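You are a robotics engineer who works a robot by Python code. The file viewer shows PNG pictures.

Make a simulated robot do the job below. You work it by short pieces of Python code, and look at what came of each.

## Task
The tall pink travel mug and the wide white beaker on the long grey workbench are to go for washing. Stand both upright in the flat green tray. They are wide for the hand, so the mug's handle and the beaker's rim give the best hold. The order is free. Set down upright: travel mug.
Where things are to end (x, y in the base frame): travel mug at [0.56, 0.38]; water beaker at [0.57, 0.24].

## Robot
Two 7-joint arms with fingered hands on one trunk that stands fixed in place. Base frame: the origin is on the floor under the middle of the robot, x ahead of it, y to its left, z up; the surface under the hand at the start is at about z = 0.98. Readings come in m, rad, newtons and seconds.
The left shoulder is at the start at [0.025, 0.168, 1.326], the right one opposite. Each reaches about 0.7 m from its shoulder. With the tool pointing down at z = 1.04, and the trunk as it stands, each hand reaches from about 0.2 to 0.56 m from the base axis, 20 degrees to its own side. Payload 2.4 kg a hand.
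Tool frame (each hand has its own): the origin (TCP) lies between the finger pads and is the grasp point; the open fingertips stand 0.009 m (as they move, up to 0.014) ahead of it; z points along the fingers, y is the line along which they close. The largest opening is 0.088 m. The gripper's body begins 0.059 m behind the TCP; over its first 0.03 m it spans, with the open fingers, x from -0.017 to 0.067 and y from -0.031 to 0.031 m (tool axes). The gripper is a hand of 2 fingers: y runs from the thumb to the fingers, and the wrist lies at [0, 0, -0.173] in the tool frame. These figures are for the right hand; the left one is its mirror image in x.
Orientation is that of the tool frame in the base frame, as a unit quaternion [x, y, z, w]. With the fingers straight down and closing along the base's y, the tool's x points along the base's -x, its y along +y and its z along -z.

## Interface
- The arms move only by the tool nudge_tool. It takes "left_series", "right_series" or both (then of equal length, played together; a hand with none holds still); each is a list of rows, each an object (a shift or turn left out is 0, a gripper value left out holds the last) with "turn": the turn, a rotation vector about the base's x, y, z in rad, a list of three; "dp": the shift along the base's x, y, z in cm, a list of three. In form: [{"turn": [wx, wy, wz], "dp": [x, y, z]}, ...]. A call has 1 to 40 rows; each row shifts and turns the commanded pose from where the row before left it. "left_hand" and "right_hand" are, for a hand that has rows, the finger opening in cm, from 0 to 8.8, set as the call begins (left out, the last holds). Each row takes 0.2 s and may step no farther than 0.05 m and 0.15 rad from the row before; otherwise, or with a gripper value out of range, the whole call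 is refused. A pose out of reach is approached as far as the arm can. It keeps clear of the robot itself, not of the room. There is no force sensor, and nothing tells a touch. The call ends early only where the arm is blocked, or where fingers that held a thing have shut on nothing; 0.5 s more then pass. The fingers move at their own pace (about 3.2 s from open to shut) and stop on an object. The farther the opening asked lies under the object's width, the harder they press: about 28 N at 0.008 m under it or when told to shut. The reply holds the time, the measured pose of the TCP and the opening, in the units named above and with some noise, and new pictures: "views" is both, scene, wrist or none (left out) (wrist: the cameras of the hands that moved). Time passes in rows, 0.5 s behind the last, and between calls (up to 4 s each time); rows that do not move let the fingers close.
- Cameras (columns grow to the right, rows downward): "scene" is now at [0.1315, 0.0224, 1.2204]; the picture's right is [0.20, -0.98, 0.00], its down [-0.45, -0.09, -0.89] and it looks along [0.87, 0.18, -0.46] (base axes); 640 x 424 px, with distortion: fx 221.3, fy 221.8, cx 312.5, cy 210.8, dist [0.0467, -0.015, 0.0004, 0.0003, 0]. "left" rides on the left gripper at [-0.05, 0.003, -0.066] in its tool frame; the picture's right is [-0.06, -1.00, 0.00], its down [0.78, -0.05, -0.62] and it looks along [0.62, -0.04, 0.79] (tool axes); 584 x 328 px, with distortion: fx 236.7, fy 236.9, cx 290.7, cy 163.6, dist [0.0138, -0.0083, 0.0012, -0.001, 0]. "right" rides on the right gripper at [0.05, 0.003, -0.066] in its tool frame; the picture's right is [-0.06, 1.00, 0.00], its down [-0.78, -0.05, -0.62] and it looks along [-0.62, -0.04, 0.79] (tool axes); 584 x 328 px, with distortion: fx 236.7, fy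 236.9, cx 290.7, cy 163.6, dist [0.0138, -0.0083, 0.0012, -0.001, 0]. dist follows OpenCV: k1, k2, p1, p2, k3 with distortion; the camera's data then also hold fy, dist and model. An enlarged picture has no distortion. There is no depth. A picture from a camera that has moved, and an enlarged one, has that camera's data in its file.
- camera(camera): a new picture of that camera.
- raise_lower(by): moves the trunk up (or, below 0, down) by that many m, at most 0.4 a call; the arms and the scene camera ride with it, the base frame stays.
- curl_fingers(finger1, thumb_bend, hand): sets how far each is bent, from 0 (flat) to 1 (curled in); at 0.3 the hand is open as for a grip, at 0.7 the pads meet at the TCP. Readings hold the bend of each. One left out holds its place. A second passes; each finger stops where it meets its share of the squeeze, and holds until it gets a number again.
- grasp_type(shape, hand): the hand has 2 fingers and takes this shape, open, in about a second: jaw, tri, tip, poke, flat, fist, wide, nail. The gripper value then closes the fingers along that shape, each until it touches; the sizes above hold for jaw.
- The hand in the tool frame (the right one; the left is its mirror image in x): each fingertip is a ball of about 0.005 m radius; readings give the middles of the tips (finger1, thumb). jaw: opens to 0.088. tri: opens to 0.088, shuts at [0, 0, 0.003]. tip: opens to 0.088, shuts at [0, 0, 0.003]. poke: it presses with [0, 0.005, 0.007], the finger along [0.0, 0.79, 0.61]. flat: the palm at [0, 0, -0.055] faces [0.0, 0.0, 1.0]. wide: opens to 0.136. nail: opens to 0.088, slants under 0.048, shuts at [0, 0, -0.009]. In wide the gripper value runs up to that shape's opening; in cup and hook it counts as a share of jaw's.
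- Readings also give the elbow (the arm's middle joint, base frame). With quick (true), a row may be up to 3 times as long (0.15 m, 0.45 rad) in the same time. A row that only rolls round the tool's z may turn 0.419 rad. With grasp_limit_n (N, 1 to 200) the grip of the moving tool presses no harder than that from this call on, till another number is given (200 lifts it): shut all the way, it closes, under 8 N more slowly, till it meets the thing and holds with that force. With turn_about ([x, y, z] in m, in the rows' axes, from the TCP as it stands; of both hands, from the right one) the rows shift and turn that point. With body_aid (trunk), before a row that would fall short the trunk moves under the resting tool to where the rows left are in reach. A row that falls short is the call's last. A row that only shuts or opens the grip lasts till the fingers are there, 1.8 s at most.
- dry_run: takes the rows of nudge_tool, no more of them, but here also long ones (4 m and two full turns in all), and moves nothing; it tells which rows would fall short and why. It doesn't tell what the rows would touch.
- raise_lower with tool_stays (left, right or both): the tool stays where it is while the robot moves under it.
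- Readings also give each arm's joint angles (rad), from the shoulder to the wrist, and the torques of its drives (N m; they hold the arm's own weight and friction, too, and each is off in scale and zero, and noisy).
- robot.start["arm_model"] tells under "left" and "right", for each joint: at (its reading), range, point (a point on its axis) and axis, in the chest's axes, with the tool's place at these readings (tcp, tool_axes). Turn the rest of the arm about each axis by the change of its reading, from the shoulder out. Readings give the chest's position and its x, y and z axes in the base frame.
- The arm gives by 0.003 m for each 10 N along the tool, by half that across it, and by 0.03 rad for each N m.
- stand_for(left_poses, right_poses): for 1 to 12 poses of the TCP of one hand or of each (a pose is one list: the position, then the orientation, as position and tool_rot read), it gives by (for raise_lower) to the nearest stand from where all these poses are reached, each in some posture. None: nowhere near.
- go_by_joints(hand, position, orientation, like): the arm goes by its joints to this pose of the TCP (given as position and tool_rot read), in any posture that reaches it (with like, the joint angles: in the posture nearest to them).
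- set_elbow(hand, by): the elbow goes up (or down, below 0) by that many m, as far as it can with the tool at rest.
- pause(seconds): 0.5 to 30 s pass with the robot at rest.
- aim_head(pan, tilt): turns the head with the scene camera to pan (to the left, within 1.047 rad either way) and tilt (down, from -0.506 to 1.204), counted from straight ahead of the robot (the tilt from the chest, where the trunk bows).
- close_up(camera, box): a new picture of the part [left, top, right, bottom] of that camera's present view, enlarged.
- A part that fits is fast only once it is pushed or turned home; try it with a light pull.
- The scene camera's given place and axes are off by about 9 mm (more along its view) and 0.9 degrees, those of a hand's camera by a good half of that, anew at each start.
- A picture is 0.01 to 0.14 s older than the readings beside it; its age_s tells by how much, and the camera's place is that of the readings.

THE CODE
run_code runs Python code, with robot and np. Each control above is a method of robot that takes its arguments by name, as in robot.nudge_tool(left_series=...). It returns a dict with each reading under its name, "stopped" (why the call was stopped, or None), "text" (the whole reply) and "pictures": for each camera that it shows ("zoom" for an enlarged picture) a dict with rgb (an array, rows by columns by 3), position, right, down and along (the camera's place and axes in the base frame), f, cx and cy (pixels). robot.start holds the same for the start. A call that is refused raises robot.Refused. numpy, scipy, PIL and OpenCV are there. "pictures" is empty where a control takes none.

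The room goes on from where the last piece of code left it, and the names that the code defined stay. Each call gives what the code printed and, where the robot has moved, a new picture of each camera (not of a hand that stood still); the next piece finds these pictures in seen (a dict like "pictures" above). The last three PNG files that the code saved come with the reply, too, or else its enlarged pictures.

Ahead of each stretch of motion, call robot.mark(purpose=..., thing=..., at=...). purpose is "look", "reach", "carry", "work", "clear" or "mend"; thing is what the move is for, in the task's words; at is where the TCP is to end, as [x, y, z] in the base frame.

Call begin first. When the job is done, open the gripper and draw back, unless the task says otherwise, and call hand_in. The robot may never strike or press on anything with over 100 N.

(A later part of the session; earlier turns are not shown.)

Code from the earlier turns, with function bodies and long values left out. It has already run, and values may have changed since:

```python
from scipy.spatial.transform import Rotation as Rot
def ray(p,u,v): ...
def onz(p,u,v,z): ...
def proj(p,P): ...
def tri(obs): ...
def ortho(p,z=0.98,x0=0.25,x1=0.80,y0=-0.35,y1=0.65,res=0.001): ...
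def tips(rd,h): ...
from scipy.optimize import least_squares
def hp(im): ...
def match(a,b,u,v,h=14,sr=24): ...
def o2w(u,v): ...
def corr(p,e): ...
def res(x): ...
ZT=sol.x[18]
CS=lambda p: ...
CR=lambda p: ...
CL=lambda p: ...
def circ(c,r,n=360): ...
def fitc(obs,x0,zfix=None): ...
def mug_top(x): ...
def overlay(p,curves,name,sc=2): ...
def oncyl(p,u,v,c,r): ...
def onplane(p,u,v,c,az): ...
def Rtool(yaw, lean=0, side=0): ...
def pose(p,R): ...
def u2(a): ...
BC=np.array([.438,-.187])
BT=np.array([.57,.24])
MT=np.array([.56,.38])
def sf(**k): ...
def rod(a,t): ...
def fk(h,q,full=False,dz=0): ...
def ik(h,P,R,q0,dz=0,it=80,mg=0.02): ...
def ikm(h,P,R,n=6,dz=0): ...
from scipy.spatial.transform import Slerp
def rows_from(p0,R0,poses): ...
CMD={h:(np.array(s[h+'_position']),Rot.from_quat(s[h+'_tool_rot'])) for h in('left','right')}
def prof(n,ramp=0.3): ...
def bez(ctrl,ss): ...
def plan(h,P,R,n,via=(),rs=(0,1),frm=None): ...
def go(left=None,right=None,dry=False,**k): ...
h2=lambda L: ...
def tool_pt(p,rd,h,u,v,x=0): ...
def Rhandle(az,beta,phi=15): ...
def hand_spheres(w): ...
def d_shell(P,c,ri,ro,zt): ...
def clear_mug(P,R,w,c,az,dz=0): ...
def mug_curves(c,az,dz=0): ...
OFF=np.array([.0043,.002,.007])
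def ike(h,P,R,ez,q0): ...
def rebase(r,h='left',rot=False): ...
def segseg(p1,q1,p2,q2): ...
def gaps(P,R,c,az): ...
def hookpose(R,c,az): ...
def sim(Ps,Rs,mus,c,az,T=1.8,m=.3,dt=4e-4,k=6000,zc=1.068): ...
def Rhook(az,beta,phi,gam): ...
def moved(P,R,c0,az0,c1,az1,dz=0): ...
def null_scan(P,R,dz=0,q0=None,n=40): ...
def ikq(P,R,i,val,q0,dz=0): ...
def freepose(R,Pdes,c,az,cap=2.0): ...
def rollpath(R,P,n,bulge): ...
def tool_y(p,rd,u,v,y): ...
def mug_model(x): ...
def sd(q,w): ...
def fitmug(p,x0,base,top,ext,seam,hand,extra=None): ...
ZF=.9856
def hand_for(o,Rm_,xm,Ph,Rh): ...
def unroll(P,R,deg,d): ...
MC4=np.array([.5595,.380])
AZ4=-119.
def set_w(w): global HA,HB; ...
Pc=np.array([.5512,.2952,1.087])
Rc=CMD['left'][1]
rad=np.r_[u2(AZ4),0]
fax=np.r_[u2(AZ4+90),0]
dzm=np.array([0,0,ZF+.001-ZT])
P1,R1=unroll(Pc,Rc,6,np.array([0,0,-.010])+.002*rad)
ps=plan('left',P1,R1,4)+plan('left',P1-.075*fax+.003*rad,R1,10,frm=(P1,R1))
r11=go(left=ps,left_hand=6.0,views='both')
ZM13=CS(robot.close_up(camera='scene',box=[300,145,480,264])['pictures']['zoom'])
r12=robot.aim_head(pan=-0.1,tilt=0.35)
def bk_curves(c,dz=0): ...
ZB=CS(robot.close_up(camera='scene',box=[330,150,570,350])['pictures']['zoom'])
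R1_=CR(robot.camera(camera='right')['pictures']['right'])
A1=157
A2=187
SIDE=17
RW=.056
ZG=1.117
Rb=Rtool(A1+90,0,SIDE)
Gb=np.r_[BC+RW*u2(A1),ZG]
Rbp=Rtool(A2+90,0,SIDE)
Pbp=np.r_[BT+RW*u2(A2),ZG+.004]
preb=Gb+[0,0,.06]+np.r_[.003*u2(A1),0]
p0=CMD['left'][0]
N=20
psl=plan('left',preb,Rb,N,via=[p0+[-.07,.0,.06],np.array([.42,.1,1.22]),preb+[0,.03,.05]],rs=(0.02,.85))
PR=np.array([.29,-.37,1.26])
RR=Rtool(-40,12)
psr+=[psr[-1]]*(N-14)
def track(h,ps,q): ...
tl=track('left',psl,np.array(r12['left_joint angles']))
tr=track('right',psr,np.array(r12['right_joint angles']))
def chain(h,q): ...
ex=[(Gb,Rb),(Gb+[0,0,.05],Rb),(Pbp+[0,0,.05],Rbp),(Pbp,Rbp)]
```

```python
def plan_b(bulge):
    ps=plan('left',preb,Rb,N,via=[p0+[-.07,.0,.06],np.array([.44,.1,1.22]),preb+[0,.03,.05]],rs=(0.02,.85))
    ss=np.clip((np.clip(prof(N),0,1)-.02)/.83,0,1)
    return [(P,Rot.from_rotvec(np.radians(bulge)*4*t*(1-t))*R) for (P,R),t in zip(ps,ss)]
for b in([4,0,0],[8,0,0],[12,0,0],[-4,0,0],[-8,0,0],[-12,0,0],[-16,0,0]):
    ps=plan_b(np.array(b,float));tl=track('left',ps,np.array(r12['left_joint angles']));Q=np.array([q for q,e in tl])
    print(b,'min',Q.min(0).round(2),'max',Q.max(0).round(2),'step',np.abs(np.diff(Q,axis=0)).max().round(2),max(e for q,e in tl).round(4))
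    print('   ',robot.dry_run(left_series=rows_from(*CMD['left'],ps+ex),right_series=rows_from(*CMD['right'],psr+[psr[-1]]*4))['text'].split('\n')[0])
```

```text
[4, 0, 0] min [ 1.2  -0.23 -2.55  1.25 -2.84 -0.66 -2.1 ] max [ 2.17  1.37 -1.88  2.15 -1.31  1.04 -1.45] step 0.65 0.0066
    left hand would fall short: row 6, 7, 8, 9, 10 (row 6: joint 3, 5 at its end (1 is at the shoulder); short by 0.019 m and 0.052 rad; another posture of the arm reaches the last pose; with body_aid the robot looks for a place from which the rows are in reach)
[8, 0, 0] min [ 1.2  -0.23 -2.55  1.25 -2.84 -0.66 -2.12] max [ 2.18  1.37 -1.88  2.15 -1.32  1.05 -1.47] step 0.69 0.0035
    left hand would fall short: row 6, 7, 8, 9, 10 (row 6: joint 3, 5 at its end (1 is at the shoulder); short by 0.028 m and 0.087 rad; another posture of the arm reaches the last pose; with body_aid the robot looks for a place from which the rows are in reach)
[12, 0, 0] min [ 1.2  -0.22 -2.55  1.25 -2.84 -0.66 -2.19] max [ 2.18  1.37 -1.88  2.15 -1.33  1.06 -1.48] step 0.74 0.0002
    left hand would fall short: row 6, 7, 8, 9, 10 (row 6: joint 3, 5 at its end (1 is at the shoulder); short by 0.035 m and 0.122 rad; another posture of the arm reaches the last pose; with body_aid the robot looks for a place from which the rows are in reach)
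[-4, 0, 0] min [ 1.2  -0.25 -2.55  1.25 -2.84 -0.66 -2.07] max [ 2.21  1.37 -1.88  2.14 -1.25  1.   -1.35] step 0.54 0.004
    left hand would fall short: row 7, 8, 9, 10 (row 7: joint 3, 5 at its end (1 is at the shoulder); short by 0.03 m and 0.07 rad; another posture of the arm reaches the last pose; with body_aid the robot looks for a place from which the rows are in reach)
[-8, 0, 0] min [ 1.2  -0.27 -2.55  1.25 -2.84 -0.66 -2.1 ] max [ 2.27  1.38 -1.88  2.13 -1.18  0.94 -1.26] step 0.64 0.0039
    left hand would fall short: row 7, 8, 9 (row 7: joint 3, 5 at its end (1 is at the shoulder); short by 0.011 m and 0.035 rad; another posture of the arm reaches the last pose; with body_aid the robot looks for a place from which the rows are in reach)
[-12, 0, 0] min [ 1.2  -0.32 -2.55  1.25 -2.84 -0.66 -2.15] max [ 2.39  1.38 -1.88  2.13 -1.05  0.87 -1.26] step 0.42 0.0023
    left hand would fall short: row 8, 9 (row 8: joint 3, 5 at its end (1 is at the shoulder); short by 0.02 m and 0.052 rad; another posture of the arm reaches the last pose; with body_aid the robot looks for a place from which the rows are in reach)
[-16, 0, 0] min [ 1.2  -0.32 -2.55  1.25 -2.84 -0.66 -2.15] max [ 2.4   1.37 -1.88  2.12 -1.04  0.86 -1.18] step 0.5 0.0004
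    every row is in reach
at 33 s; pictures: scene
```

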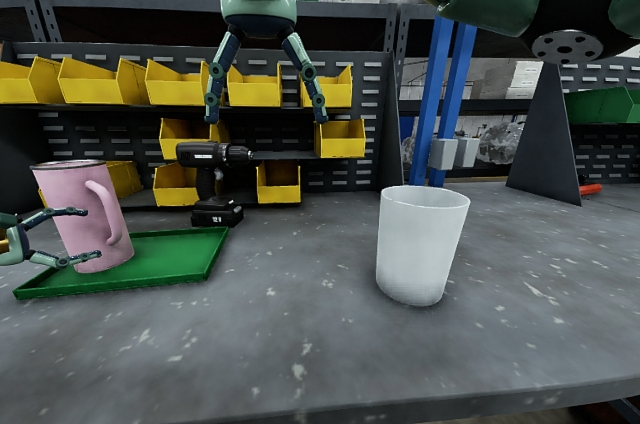

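```python
qa=np.array(r12['left_joint angles'])
for q3g in(-1.9,-1.7,-1.5):
  qg,e=ikq(preb,Rb,2,q3g,[1.7,-.2,-1.7,1.35,-1.5,1.1,-2.1]);print('goal',qg.round(2),e,fk('left',qg,True)[2][3])
  base=plan('left',preb,Rb,N,via=[p0+[-.06,.0,.06],np.array([.44,.1,1.22]),preb+[0,.03,.05]]);ss=np.clip(prof(N),0,1)
  Rerr=CMD['left'][1]*Rot.from_matrix(fk('left',qa)[1]).inv()
  ps=[];q=qa.copy()
  for (P,_),t in zip(base,ss):
    for i in(2,4,5,6): q[i]=qa[i]+(qg[i]-qa[i])*t
    def f(x):
        q[[0,1,3]]=x;return fk('left',q)[0]+OFF-P
    f(least_squares(f,q[[0,1,3]]).x)
    ps.append((P,Rot.from_rotvec(Rerr.as_rotvec()*(1-t))*Rot.from_matrix(fk('left',q)[1])))
  ps[-1]=(preb,Rb)
  tl=track('left',ps,qa);Q=np.array([q for q,e in tl])
  print('min',Q.min(0).round(2),'max',Q.max(0).round(2),'step',np.abs(np.diff(Q,axis=0)).max().round(2),max(e for q,e in tl).round(4),'turn total',sum(np.linalg.norm(r['turn']) for r in rows_from(*CMD['left'],ps)),(Rb*CMD['left'][1].inv()).magnitude(),max(np.linalg.norm(r['turn']) for r in rows_from(*CMD['left'],ps)))
  print('   ',robot.dry_run(left_series=rows_from(*CMD['left'],ps+ex),right_series=rows_from(*CMD['right'],psr+[psr[-1]]*4))['text'].split('\n')[0])
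  if q3g==-1.7:
      psl=ps
      for (P,R),q in zip(ps,Q): print('     ',P.round(3),R.apply([0,0,1]).round(2),q.round(2),[float(x) for x in clear_mug(P,R,.055,MC4,AZ4,.004)])
```

```text
goal [ 1.9  -0.19 -1.9   1.35 -1.45  1.14 -2.01] 2.468910367333742e-13 [0.2746 0.0901 1.3975]
min [ 1.2  -0.28 -2.35  1.26 -2.45 -0.65 -2.08] max [ 2.2   1.38 -1.79  2.09 -1.15  0.92 -1.6 ] step 0.23 0.0002 turn total 1.681740697089148 1.1589974705325816 0.15459000342196122
    every row is in reach
goal [ 1.73 -0.16 -1.7   1.35 -1.67  1.32 -2.01] 1.7105392275337796e-14 [0.2849 0.0992 1.3597]
min [ 1.2  -0.22 -2.06  1.26 -2.45 -0.65 -2.02] max [ 2.04  1.38 -1.79  2.12 -1.36  1.07 -1.68] step 0.18 0.0002 turn total 1.5680852611377003 1.1589974705325816 0.13665995758556096
    every row is in reach
      [0.479 0.324 1.083] [ 0.8  -0.56 -0.23] [ 1.2   1.18 -1.88  1.26 -2.45 -0.65 -1.75] [23.4, 22.4]
      [0.47  0.321 1.093] [ 0.8  -0.55 -0.22] [ 1.22  1.23 -1.87  1.36 -2.44 -0.6  -1.75] [32.0, 26.4]
      [0.46  0.309 1.107] [ 0.81 -0.55 -0.22] [ 1.24  1.3  -1.86  1.49 -2.42 -0.52 -1.76] [45.1, 30.3]
      [0.451 0.289 1.123] [ 0.8  -0.55 -0.23] [ 1.27  1.35 -1.84  1.64 -2.39 -0.42 -1.76] [61.9, 40.2]
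      [0.444 0.261 1.139] [ 0.79 -0.57 -0.24] [ 1.3   1.38 -1.81  1.78 -2.35 -0.3  -1.77] [82.7, 60.0]
      [0.438 0.23  1.152] [ 0.76 -0.59 -0.27] [ 1.34  1.38 -1.79  1.89 -2.33 -0.17 -1.75] [107.7, 85.4]
      [0.433 0.198 1.164] [ 0.72 -0.61 -0.31] [ 1.41  1.35 -1.81  1.98 -2.34 -0.05 -1.7 ] [136.4, 112.9]
      [0.429 0.165 1.174] [ 0.68 -0.64 -0.36] [ 1.55  1.29 -1.91  2.05 -2.32  0.06 -1.68] [153.9, 136.6]
      [0.425 0.131 1.183] [ 0.62 -0.66 -0.42] [ 1.68  1.21 -1.98  2.09 -2.25  0.15 -1.7 ] [169.1, 149.7]
      [0.421 0.098 1.19 ] [ 0.57 -0.67 -0.48] [ 1.77  1.1  -2.02  2.12 -2.17  0.25 -1.72] [188.0, 167.7]
      [0.416 0.064 1.196] [ 0.51 -0.66 -0.55] [ 1.85  0.97 -2.05  2.12 -2.09  0.33 -1.74] [211.2, 190.6]
      [0.412 0.03  1.2  ] [ 0.45 -0.64 -0.63] [ 1.91  0.82 -2.06  2.09 -1.99  0.42 -1.77] [239.2, 218.7]
      [ 0.407 -0.005  1.204] [ 0.4  -0.59 -0.7 ] [ 1.97  0.66 -2.06  2.05 -1.89  0.5  -1.81] [272.0, 251.8]
      [ 0.403 -0.039  1.205] [ 0.37 -0.52 -0.77] [ 2.01  0.48 -2.04  1.98 -1.78  0.59 -1.85] [309.4, 289.1]
      [ 0.397 -0.073  1.205] [ 0.35 -0.43 -0.83] [ 2.04  0.31 -2.02  1.88 -1.67  0.7  -1.9 ] [349.8, 329.0]
      [ 0.392 -0.105  1.202] [ 0.34 -0.34 -0.88] [ 2.04  0.14 -2.    1.76 -1.57  0.81 -1.94] [389.0, 367.4]
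      [ 0.388 -0.131  1.197] [ 0.33 -0.25 -0.91] [ 2.03 -0.01 -1.98  1.62 -1.49  0.91 -1.98] [422.4, 399.6]
      [ 0.385 -0.151  1.189] [ 0.31 -0.18 -0.94] [ 2.01 -0.13 -1.97  1.49 -1.42  0.99 -2.  ] [446.0, 422.0]
      [ 0.384 -0.161  1.181] [ 0.28 -0.13 -0.95] [ 1.98 -0.2  -1.97  1.39 -1.38  1.05 -2.02] [458.1, 433.0]
      [ 0.384 -0.164  1.177] [ 0.27 -0.11 -0.96] [ 1.96 -0.22 -1.97  1.35 -1.36  1.07 -2.02] [461.0, 435.5]
goal [ 1.56 -0.15 -1.5   1.35 -1.88  1.5  -2.04] 3.0396249302775217e-12 [0.2873 0.1003 1.3201]
min [ 1.2  -0.18 -1.89  1.26 -2.46 -0.65 -2.  ] max [ 1.92  1.38 -1.79  2.15 -1.51  1.18 -1.75] step 0.17 0.0002 turn total 1.4770115043407785 1.1589974705325816 0.11795734571196055
    every row is in reach
at 33 s; pictures: scene
```

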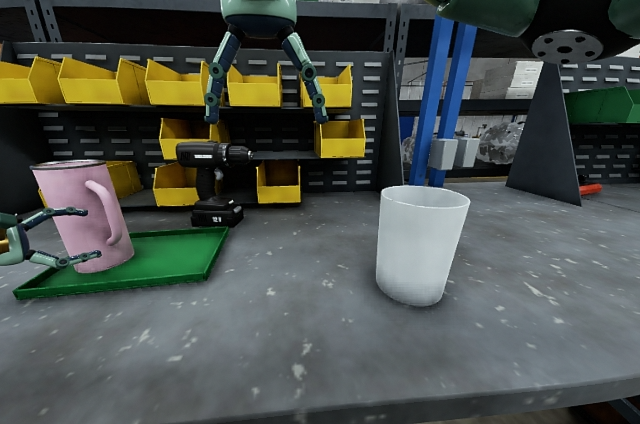

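```python
psl=ps
print(min(min(clear_mug(P,R,.06,MC4,AZ4,.004)) for P,R in psl))
robot.mark(purpose='reach',thing='water beaker',at=[float(v) for v in Gb])
r13=go(left=psl,right=psr,left_hand=2.6,views='both')
ZB2=CS(robot.close_up(camera='scene',box=[270,110,570,320])['pictures']['zoom'])
L13=CL(robot.camera(camera='left')['pictures']['left'])
overlay(ZB2,bk_curves(BC)+[tips(r13,'left')],'a.png');overlay(L13,bk_curves(BC)+[tips(r13,'left')],'b.png')
```

```text
21.9
left pos [0.3827, -0.1628, 1.1773] err [-0.001   0.0011  0.0003] rot err [-0.0027 -0.0014 -0.0066]
 w 0.0251 tips [[-0.0002, 0.018, 0.0034], [0.0001, -0.0188, 0.0028]] q [1.918, -0.173, -1.922, 1.388, -1.442, 1.108, -2.004] tq [9.25, 1.61, 3.0, -1.17, -0.03, -0.03, 0.07] elbow [0.2746, 0.0975, 1.403]
right pos [0.288, -0.3737, 1.2587] err [-0.002  -0.0037 -0.0013] rot err [ 0.0068 -0.0019  0.005 ]
 w 0.0882 tips [[0.0003, 0.0493, 0.0041], [0.0002, -0.0495, 0.0026]] q [1.751, 1.614, -1.351, 2.093, 1.56, -1.815, -0.422] tq [3.13, -1.25, 2.81, -0.19, -0.1, 0.11, 0.04] elbow [0.0415, -0.4381, 1.3365]
stopped None t 38.4 chest [0.0077, -0.0026, 1.3354]
at 38 s; pictures: scene, right, left, a.png, b.png
```

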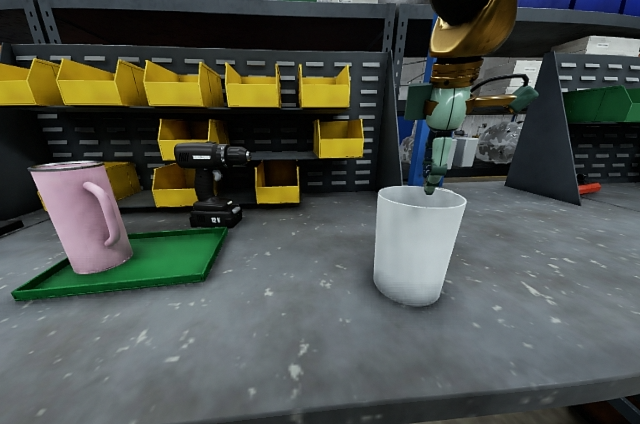

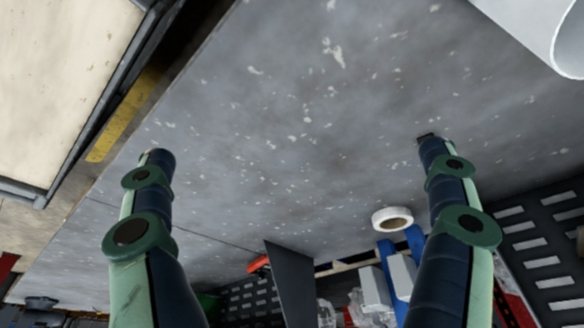

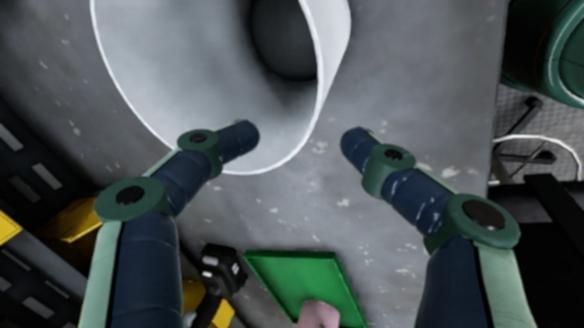

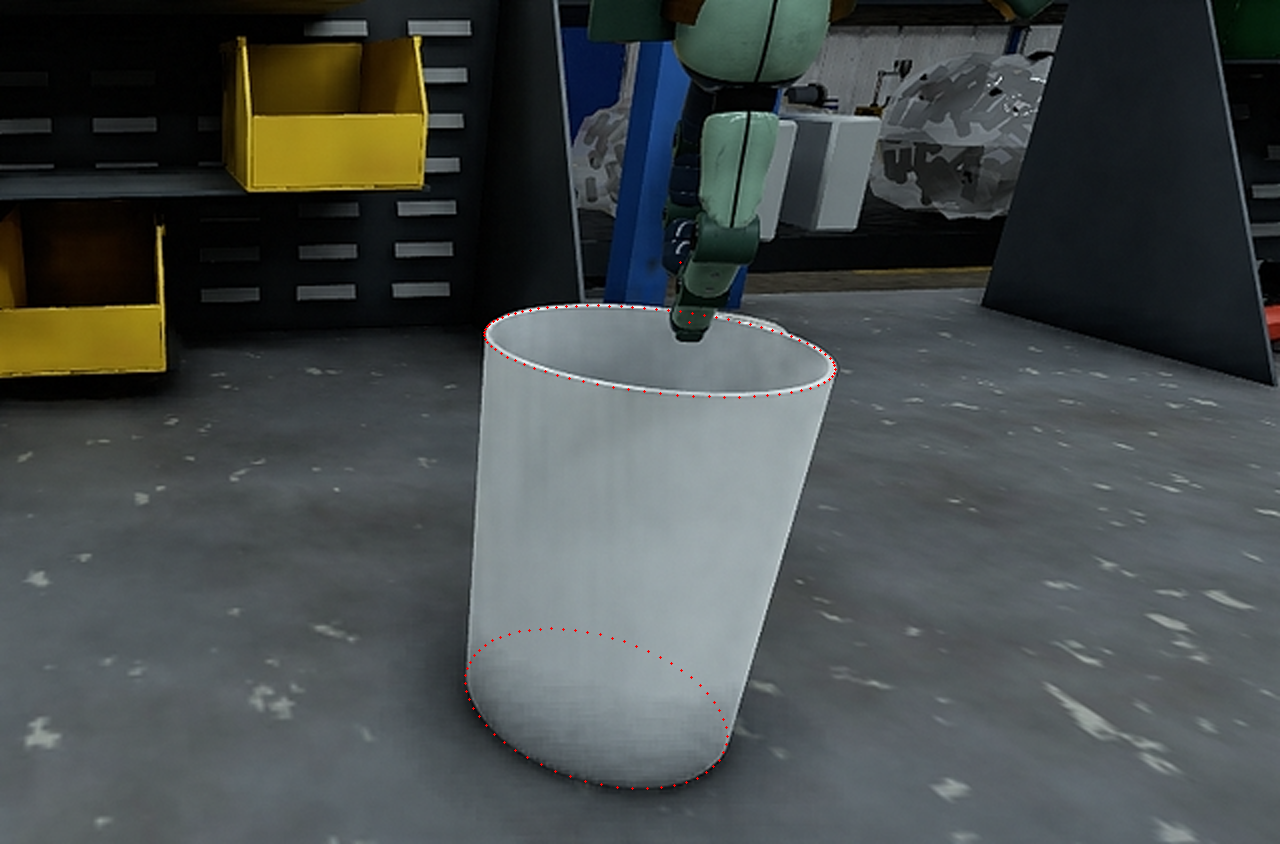

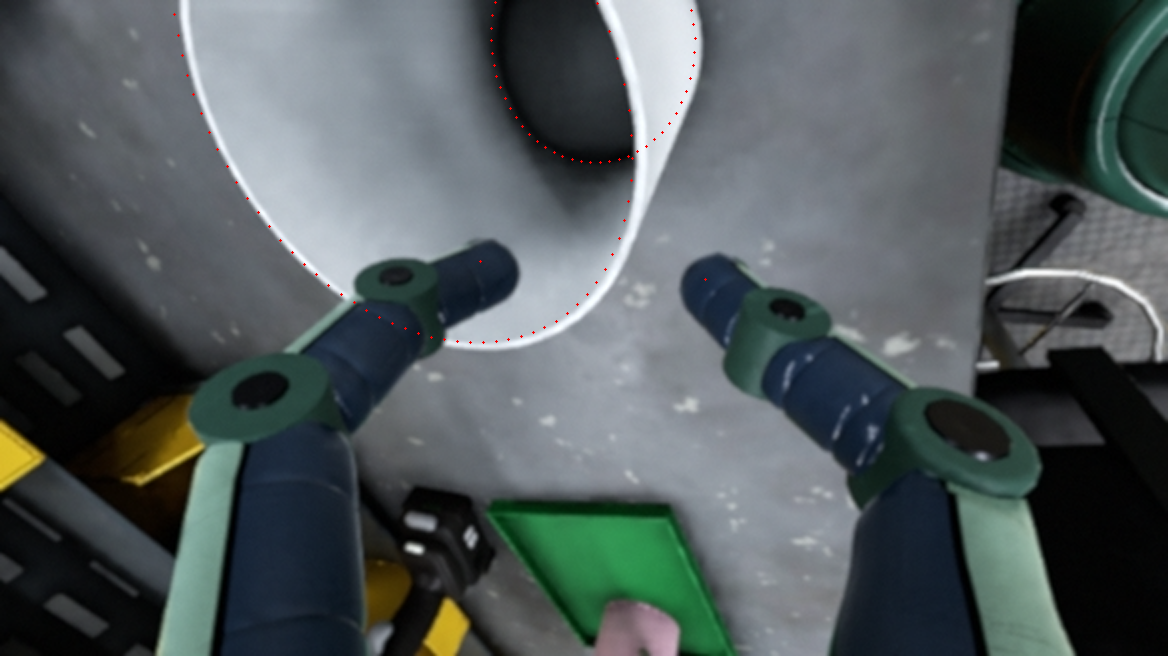

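```python
Gb=np.r_[BC+.0572*u2(A1),ZG]
robot.mark(purpose='reach',thing='water beaker',at=[float(v) for v in Gb])
r14=go(left=plan('left',Gb,Rb,7),views='both')
ZB3=CS(robot.close_up(camera='scene',box=[270,110,570,320])['pictures']['zoom'])
L14=CL(robot.camera(camera='left')['pictures']['left'])
overlay(ZB3,bk_curves(BC)+[tips(r14,'left')],'a.png');overlay(L14,bk_curves(BC)+[circ([*BC,1.114],.056,200),tips(r14,'left')],'b.png')
```

```text
left pos [0.3862, -0.1652, 1.1166] err [ 0.0009 -0.0005 -0.0004] rot err [-0.0027 -0.0014 -0.0066]
 w 0.0251 tips [[-0.0002, 0.018, 0.0034], [0.0001, -0.0188, 0.0028]] q [1.792, -0.218, -2.018, 1.339, -1.539, 1.016, -1.967] tq [8.93, 0.51, 2.96, -1.32, -0.03, -0.05, 0.01] elbow [0.2796, 0.083, 1.3656]
stopped None t 40.1 chest [0.0078, -0.0028, 1.3354]
at 40 s; pictures: scene, left, a.png, b.png
```

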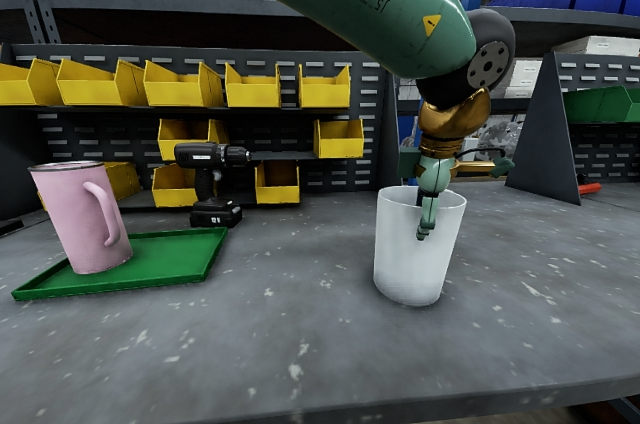

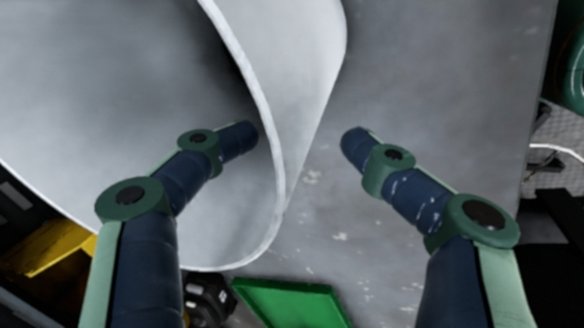

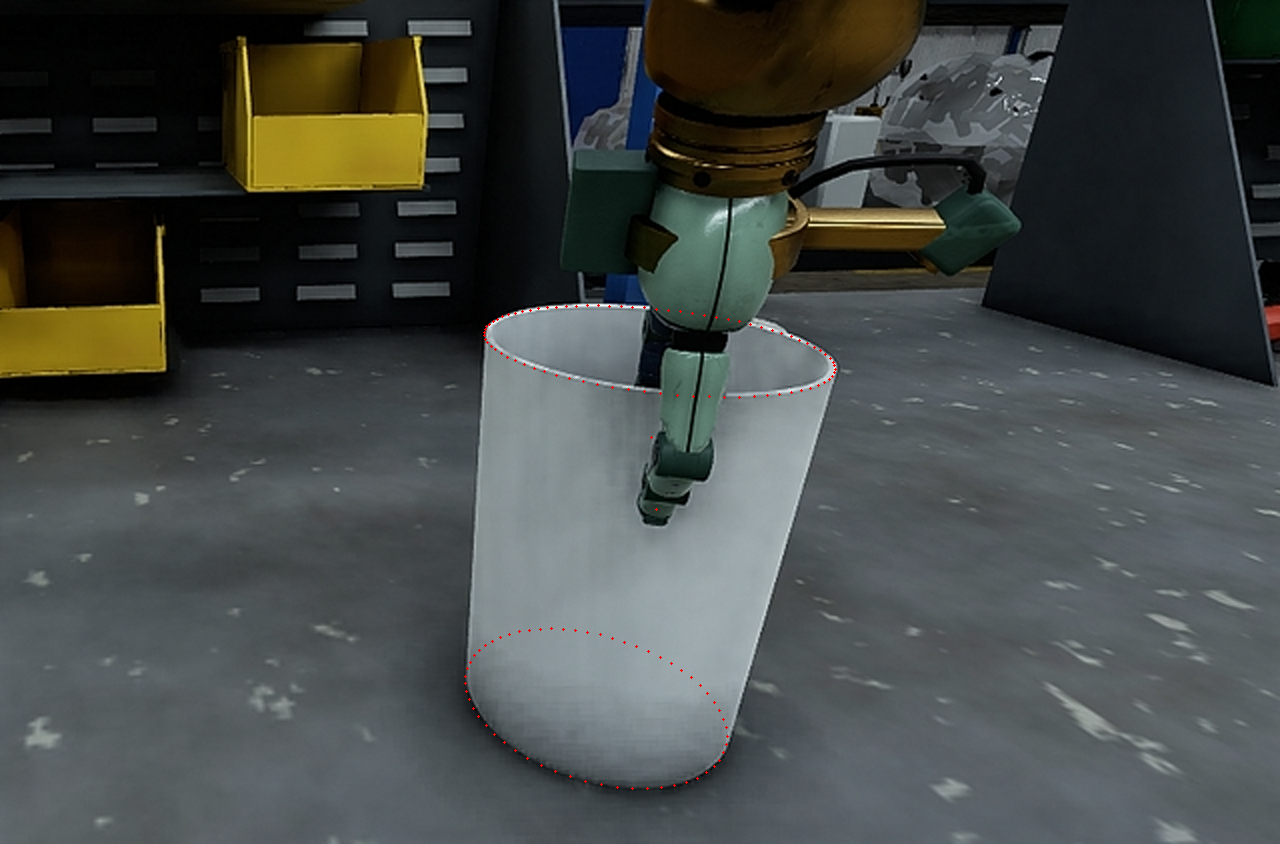

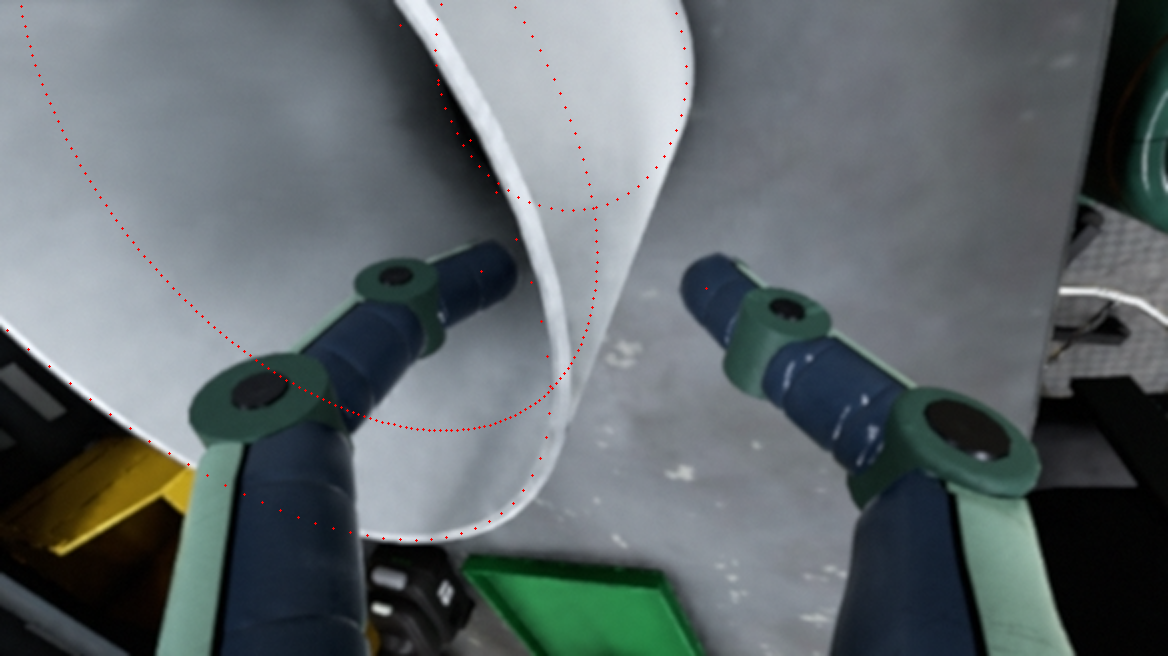

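```python
Gb2=Gb+np.r_[.001*u2(A1),0]
r15=go(left=[(Gb2,Rb)]*6,left_hand=0,views='both')
ZB4=CS(robot.close_up(camera='scene',box=[270,110,570,320])['pictures']['zoom'])
L15=CL(robot.camera(camera='left')['pictures']['left'])
overlay(ZB4,bk_curves(BC)+[tips(r15,'left')],'a.png');overlay(L15,bk_curves(BC)+[tips(r15,'left')],'b.png')
```

```text
left pos [0.3851, -0.1652, 1.1153] err [ 0.0007 -0.0009 -0.0017] rot err [-0.0027 -0.0014 -0.0066]
 w 0.0001 tips [[-0.0005, 0.005, 0.0029], [0.0, -0.0013, 0.0011]] q [1.792, -0.22, -2.019, 1.342, -1.543, 1.012, -1.96] tq [9.16, 0.88, 3.27, -1.14, 0.03, -0.04, 0.03] elbow [0.2796, 0.083, 1.3656]
stopped None t 42.7 chest [0.0078, -0.0028, 1.3354]
at 43 s; pictures: scene, left, a.png, b.png
```

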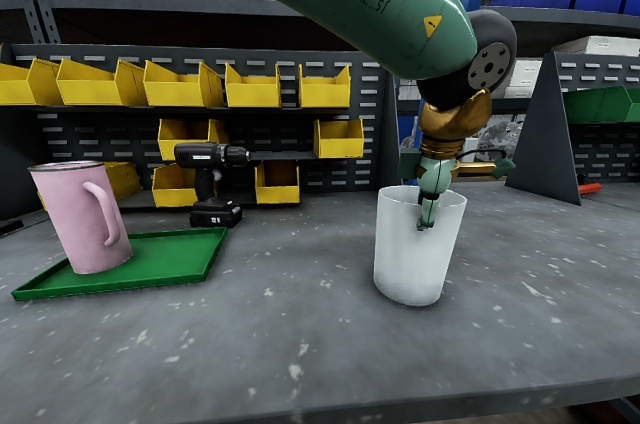

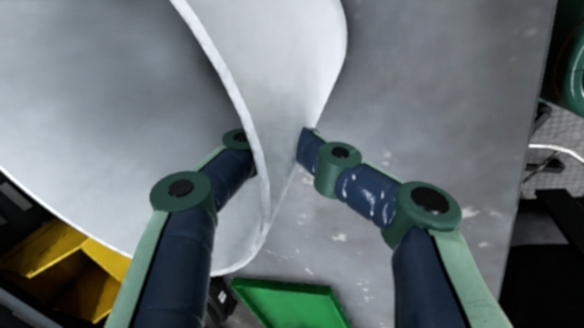

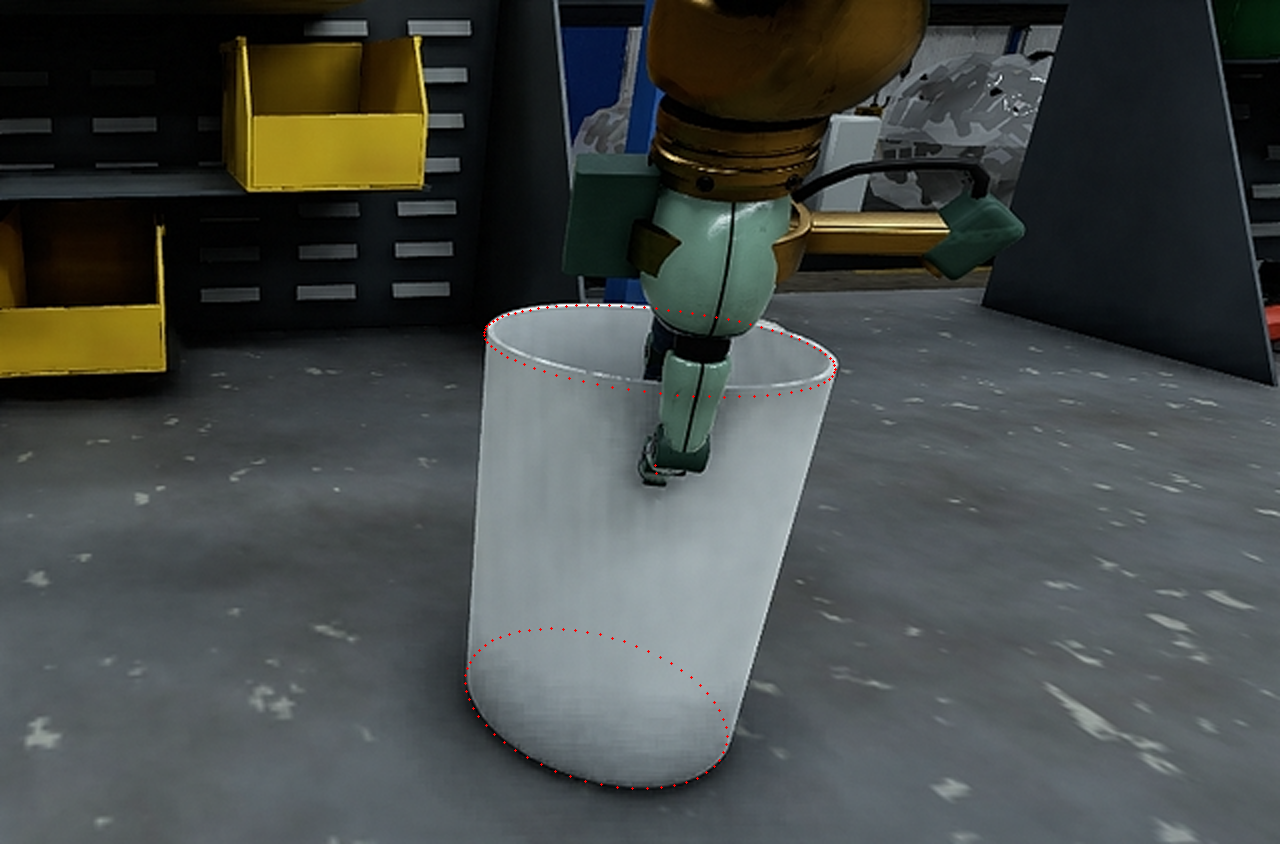

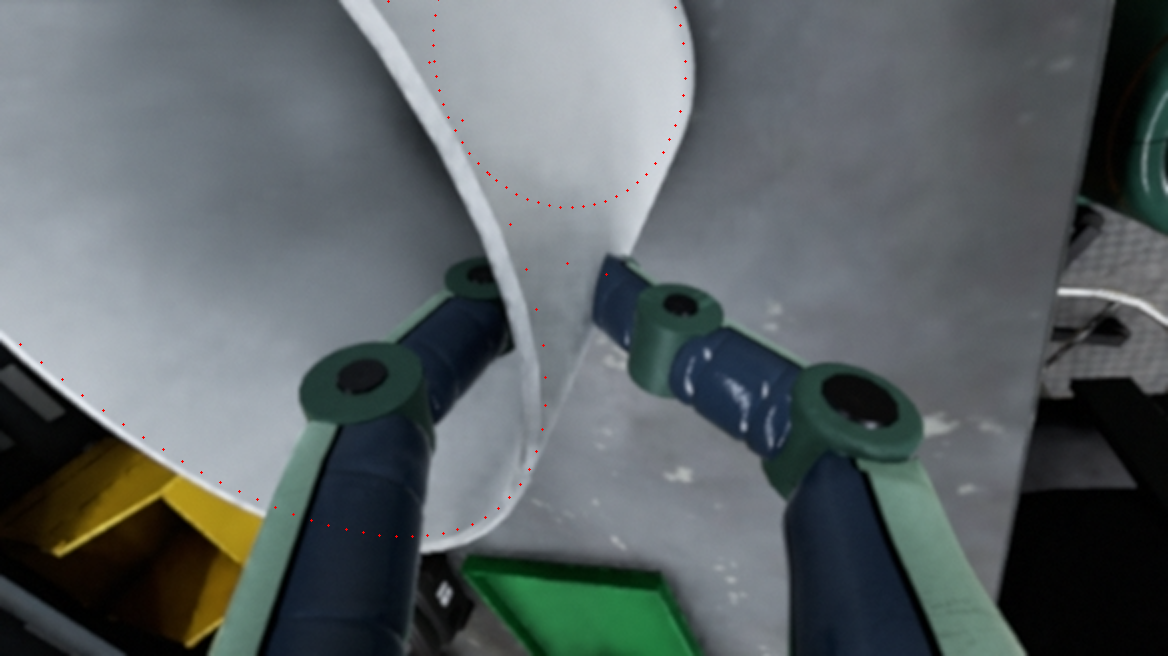

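```python
Rb2=Rtool(A1+90,0,SIDE+7)
ps=plan('left',Gb2+[0,0,.045],Rb2,8,rs=(0,.5))
go(left=ps,dry=True)
robot.mark(purpose='carry',thing='water beaker',at=[float(v) for v in Pbp])
r16=go(left=ps,views='both')
ZB5=CS(robot.close_up(camera='scene',box=[270,110,570,320])['pictures']['zoom'])
L16=CL(robot.camera(camera='left')['pictures']['left'])
overlay(ZB5,bk_curves(BC,.045)+[tips(r16,'left')],'a.png');overlay(L16,bk_curves(BC,.045)+[tips(r16,'left')],'b.png')
```

```text
left_series max step 0.7136266681399661 0.03874930885491328
every row is in reach
left fingertips at the last pose, as now bent (base frame): [[0.389, -0.167, 1.16], [0.384, -0.164, 1.16]]
left pos [0.3838, -0.1635, 1.1608] err [-0.0006  0.0008 -0.0012] rot err [ 0.0015  0.0028 -0.0001]
 w 0.0001 tips [[0.0004, 0.0048, 0.0036], [0.0, -0.0013, 0.0011]] q [1.943, -0.176, -2.002, 1.492, -1.593, 0.983, -1.826] tq [9.24, 1.84, 3.46, -1.7, -0.17, -0.04, 0.09] elbow [0.2754, 0.0974, 1.4069]
stopped None t 44.7 chest [0.0078, -0.0027, 1.3352]
at 45 s; pictures: scene, left, a.png, b.png
```

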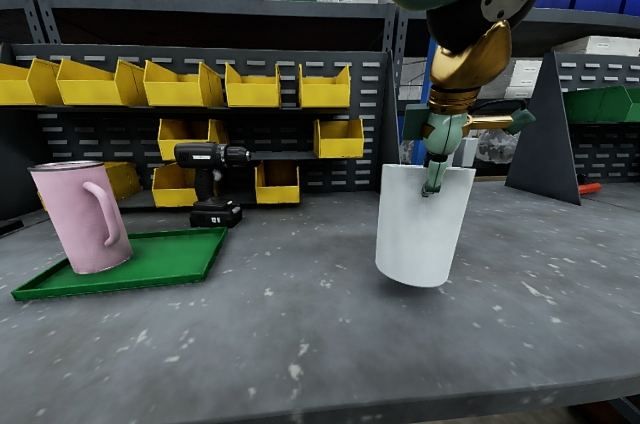

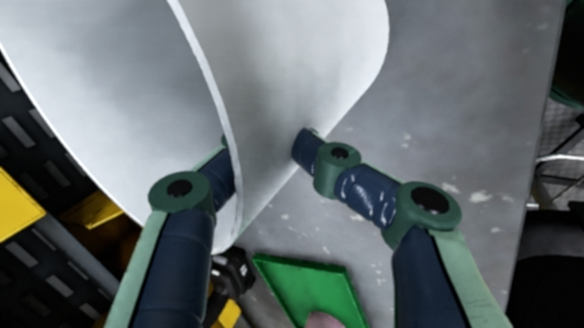

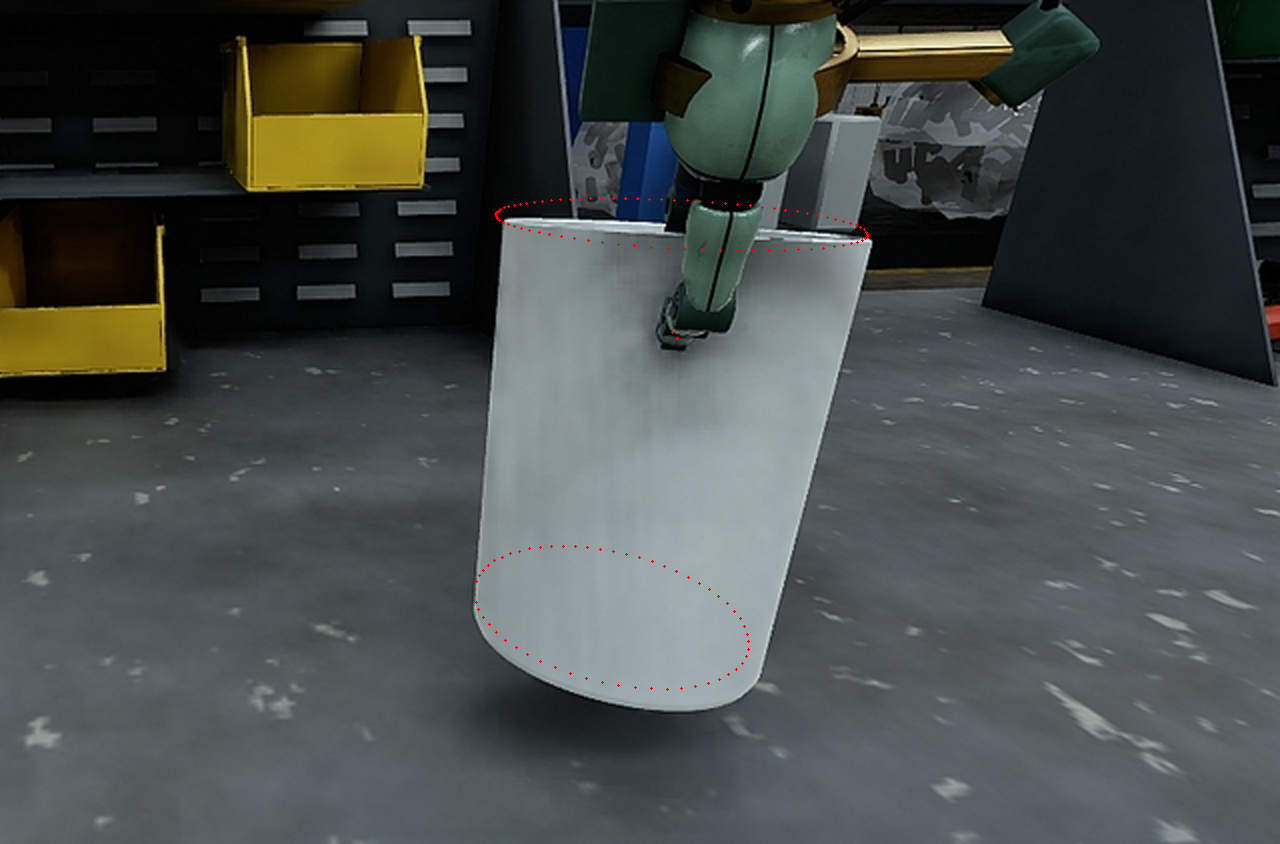

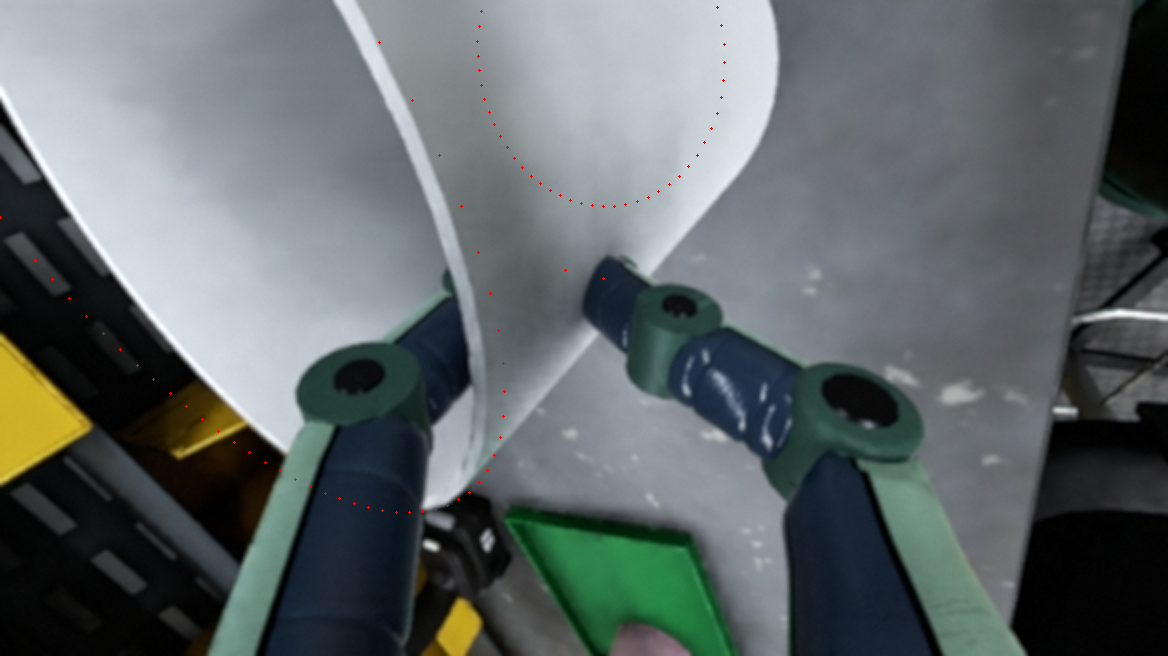

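```python
HB_=1.141-ZT
def bk_model(x):
    R=Rot.from_rotvec([x[3],x[4],0]);o=np.array(x[:3]);return o+R.apply(circ([0,0,.001],.0518,361)),o+R.apply(circ([0,0,HB_],.058,361)),R
def fitbk(x0,p,base,top,ext,pw=None,wtop=(),wbase=()):
    def f(x):
        B,T,_=bk_model(x);b=proj(p,B);t=proj(p,T)
        o=[sd(b,np.array(w)) for w in h2(base)]+[sd(t,np.array(w)) for w in h2(top)]
        o+=[a-(e+.5)/2+.5 for a,e in zip((t[:,0].min(),t[:,0].max(),b[:,0].min(),b[:,0].max()),ext) if e is not None]
        if pw: o+=[.15*sd(proj(pw,T),np.array(w)) for w in h2(wtop)]+[.3*sd(proj(pw,B),np.array(w)) for w in h2(wbase)]
        return o
    r=least_squares(f,x0,x_scale=[.01,.01,.01,.05,.05]);B,T,R=bk_model(r.x)
    print('base',r.x[:3],'tilt',np.degrees(r.x[3:]),'lowest',B[:,2].min()-.001,'res',np.round(r.fun,1));return r.x
xb=fitbk([.425,-.18,1.02,.04,.1],ZB5,[(480,622),(520,664),(590,698),(670,712),(725,706),(755,687)],[(600,229),(800,239)],(503,872,474,762),L16,[(345,0),(420,150),(470,310),(480,400),(0,90),(120,275),(280,445)],[(779,60),(765,130)])
Phb=np.array([.3841,-.1639,1.1612]);CMD['left']=(Phb,Rb2)
R0b=bk_model(xb)[2];print('grip in beaker',R0b.inv().apply(Phb-xb[:3]))
DY=30
def hand_b(o,Rk,xb,Ph,Rh):
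    D=Rk*bk_model(xb)[2].inv();return np.array(o)+D.apply(Ph-xb[:3]),D*Rh
ZF=.9862
n=26;ss=np.clip(prof(n,.35),0,1)
Os=bez([xb[:3],[.46,-.08,1.045],[.55,.17,1.04],[.57,.24,1.05],[.57,.24,1.04],[.57,.24,ZF+.013]],ss)
ps=[]
for t,o in zip(ss,Os):
    k=1-min(1,t/.5);k=k*k*(3-2*k)
    Rk=Rot.from_euler('z',DY*t,degrees=True)*Rot.from_rotvec([xb[3]*k,xb[4]*k,0])
    ps.append(hand_b(o,Rk,xb,Phb,Rb2));B=o+Rk.apply(circ([0,0,0],.052,37));print(o,B[:,2].min().round(3),ps[-1][0])
print(clear_mug(*ps[-1],.03,MC4,AZ4,.004),np.linalg.norm(BT-(MC4+.081*u2(AZ4)))-.007-.058)
go(left=ps,dry=True)
Q=np.array([q for q,e in track('left',ps,np.array(r16['left_joint angles']))]);print(Q.min(0),Q.max(0),Q[-1])
```

```text
base [ 0.4224 -0.1823  1.0231] tilt [3.1297 6.1235] lowest 1.0169009116125813 res [ 1.7  1.7  0.2  0.3  0.6  1.3  1.3  0.7  0.3  0.1  1.  -0.6  0.1  0.4
  0.5  0.6  0.2  0.4  0.6  1.2  1.5]
grip in beaker [-0.0527  0.0257  0.132 ]
[ 0.4231 -0.1803  1.0235] 1.017 [ 0.3848 -0.162   1.1616]
[ 0.4252 -0.1745  1.0246] 1.018 [ 0.3867 -0.1565  1.1627]
[ 0.4287 -0.165   1.0263] 1.02 [ 0.3898 -0.1473  1.1643]
[ 0.4334 -0.1521  1.0281] 1.022 [ 0.3938 -0.1347  1.166 ]
[ 0.4393 -0.136   1.0301] 1.025 [ 0.3983 -0.119   1.1676]
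[ 0.446  -0.1174  1.0319] 1.027 [ 0.4033 -0.1007  1.1689]
[ 0.4535 -0.0967  1.0337] 1.03 [ 0.4085 -0.0803  1.17  ]
[ 0.4615 -0.0745  1.0352] 1.032 [ 0.4138 -0.0585  1.1707]
[ 0.4697 -0.0516  1.0366] 1.034 [ 0.4193 -0.0361  1.1711]
[ 0.4779 -0.0285  1.0378] 1.036 [ 0.4249 -0.0137  1.1713]
[ 0.4861 -0.0055  1.0388] 1.038 [0.4309 0.0084 1.1716]
[0.4943 0.0176 1.0397] 1.04 [0.4375 0.0303 1.1719]
[0.5024 0.0407 1.0405] 1.04 [0.4448 0.052  1.1725]
[0.5105 0.0639 1.0411] 1.041 [0.4527 0.0735 1.1731]
[0.5186 0.087  1.0416] 1.042 [0.4605 0.0951 1.1737]
[0.5266 0.1102 1.042 ] 1.042 [0.4683 0.1167 1.174 ]
[0.5346 0.1333 1.0422] 1.042 [0.4761 0.1383 1.1742]
[0.5425 0.1564 1.0421] 1.042 [0.4839 0.1598 1.1741]
[0.55   0.1787 1.0415] 1.041 [0.4914 0.1806 1.1735]
[0.557  0.1996 1.0401] 1.04 [0.4983 0.2001 1.1721]
[0.5631 0.2183 1.037 ] 1.037 [0.5045 0.2175 1.169 ]
[0.5679 0.2331 1.0299] 1.03 [0.5092 0.2311 1.1619]
[0.5697 0.2391 1.0178] 1.018 [0.5111 0.2362 1.1498]
[0.57   0.2399 1.0076] 1.008 [0.5114 0.2364 1.1396]
[0.57   0.24   1.0013] 1.001 [0.5115 0.2361 1.1333]
[0.57   0.24   0.9992] 0.999 [0.5115 0.2359 1.1312]
(np.float64(89.3), np.float64(61.0)) 0.020202911957969603
left_series max step 2.3061792065832636 0.032487081736403446
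every row is in reach
left fingertips at the last pose, as now bent (base frame): [[0.518, 0.237, 1.13], [0.511, 0.236, 1.13]]
[ 1.9418 -0.1888 -2.3987  1.4767 -1.8729  0.7119 -2.0898] [ 2.1123  0.7578 -1.999   1.913  -1.5869  0.9903 -1.6341] [ 1.9932  0.7367 -2.3987  1.5976 -1.8095  0.7119 -1.9985]
at 45 s; pictures: scene
```

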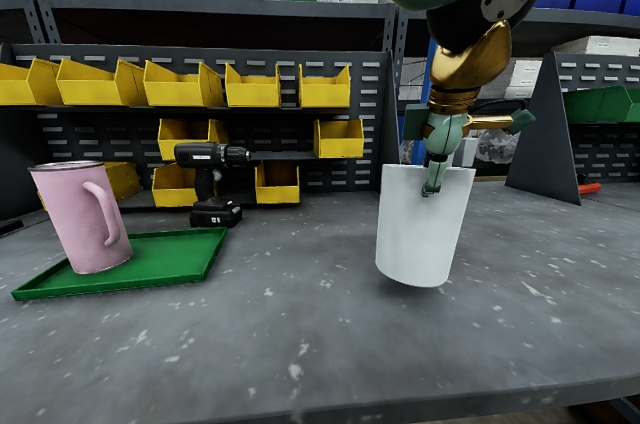

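```python
robot.mark(purpose='carry',thing='water beaker',at=[float(v) for v in ps[-1][0]-[0,0,.013]])
r17=go(left=ps,views='both')
ZB6=CS(robot.close_up(camera='scene',box=[0,130,280,315])['pictures']['zoom'])
L17=CL(robot.camera(camera='left')['pictures']['left'])
overlay(ZB6,bk_curves(BT,ZF+.013-ZT)+mug_curves(MT,AZ4,ZF-ZT)+[tips(r17,'left')],'a.png');overlay(L17,bk_curves(BT,ZF+.013-ZT)+[tips(r17,'left')],'b.png')
```

```text
left pos [0.5105, 0.2354, 1.1315] err [-0.001  -0.0005  0.0003] rot err [-0.0017 -0.0001  0.0003]
 w 0.0001 tips [[0.0004, 0.0048, 0.0036], [-0.0002, -0.0023, 0.0014]] q [1.855, 0.827, -2.164, 1.59, -1.887, 0.84, -2.072] tq [9.78, -1.76, 3.96, -0.94, -0.14, -0.1, 0.07] elbow [0.2237, 0.3506, 1.3635]
stopped None t 51.0 chest [0.0082, -0.0018, 1.3343]
at 51 s; pictures: scene, left, a.png, b.png
```

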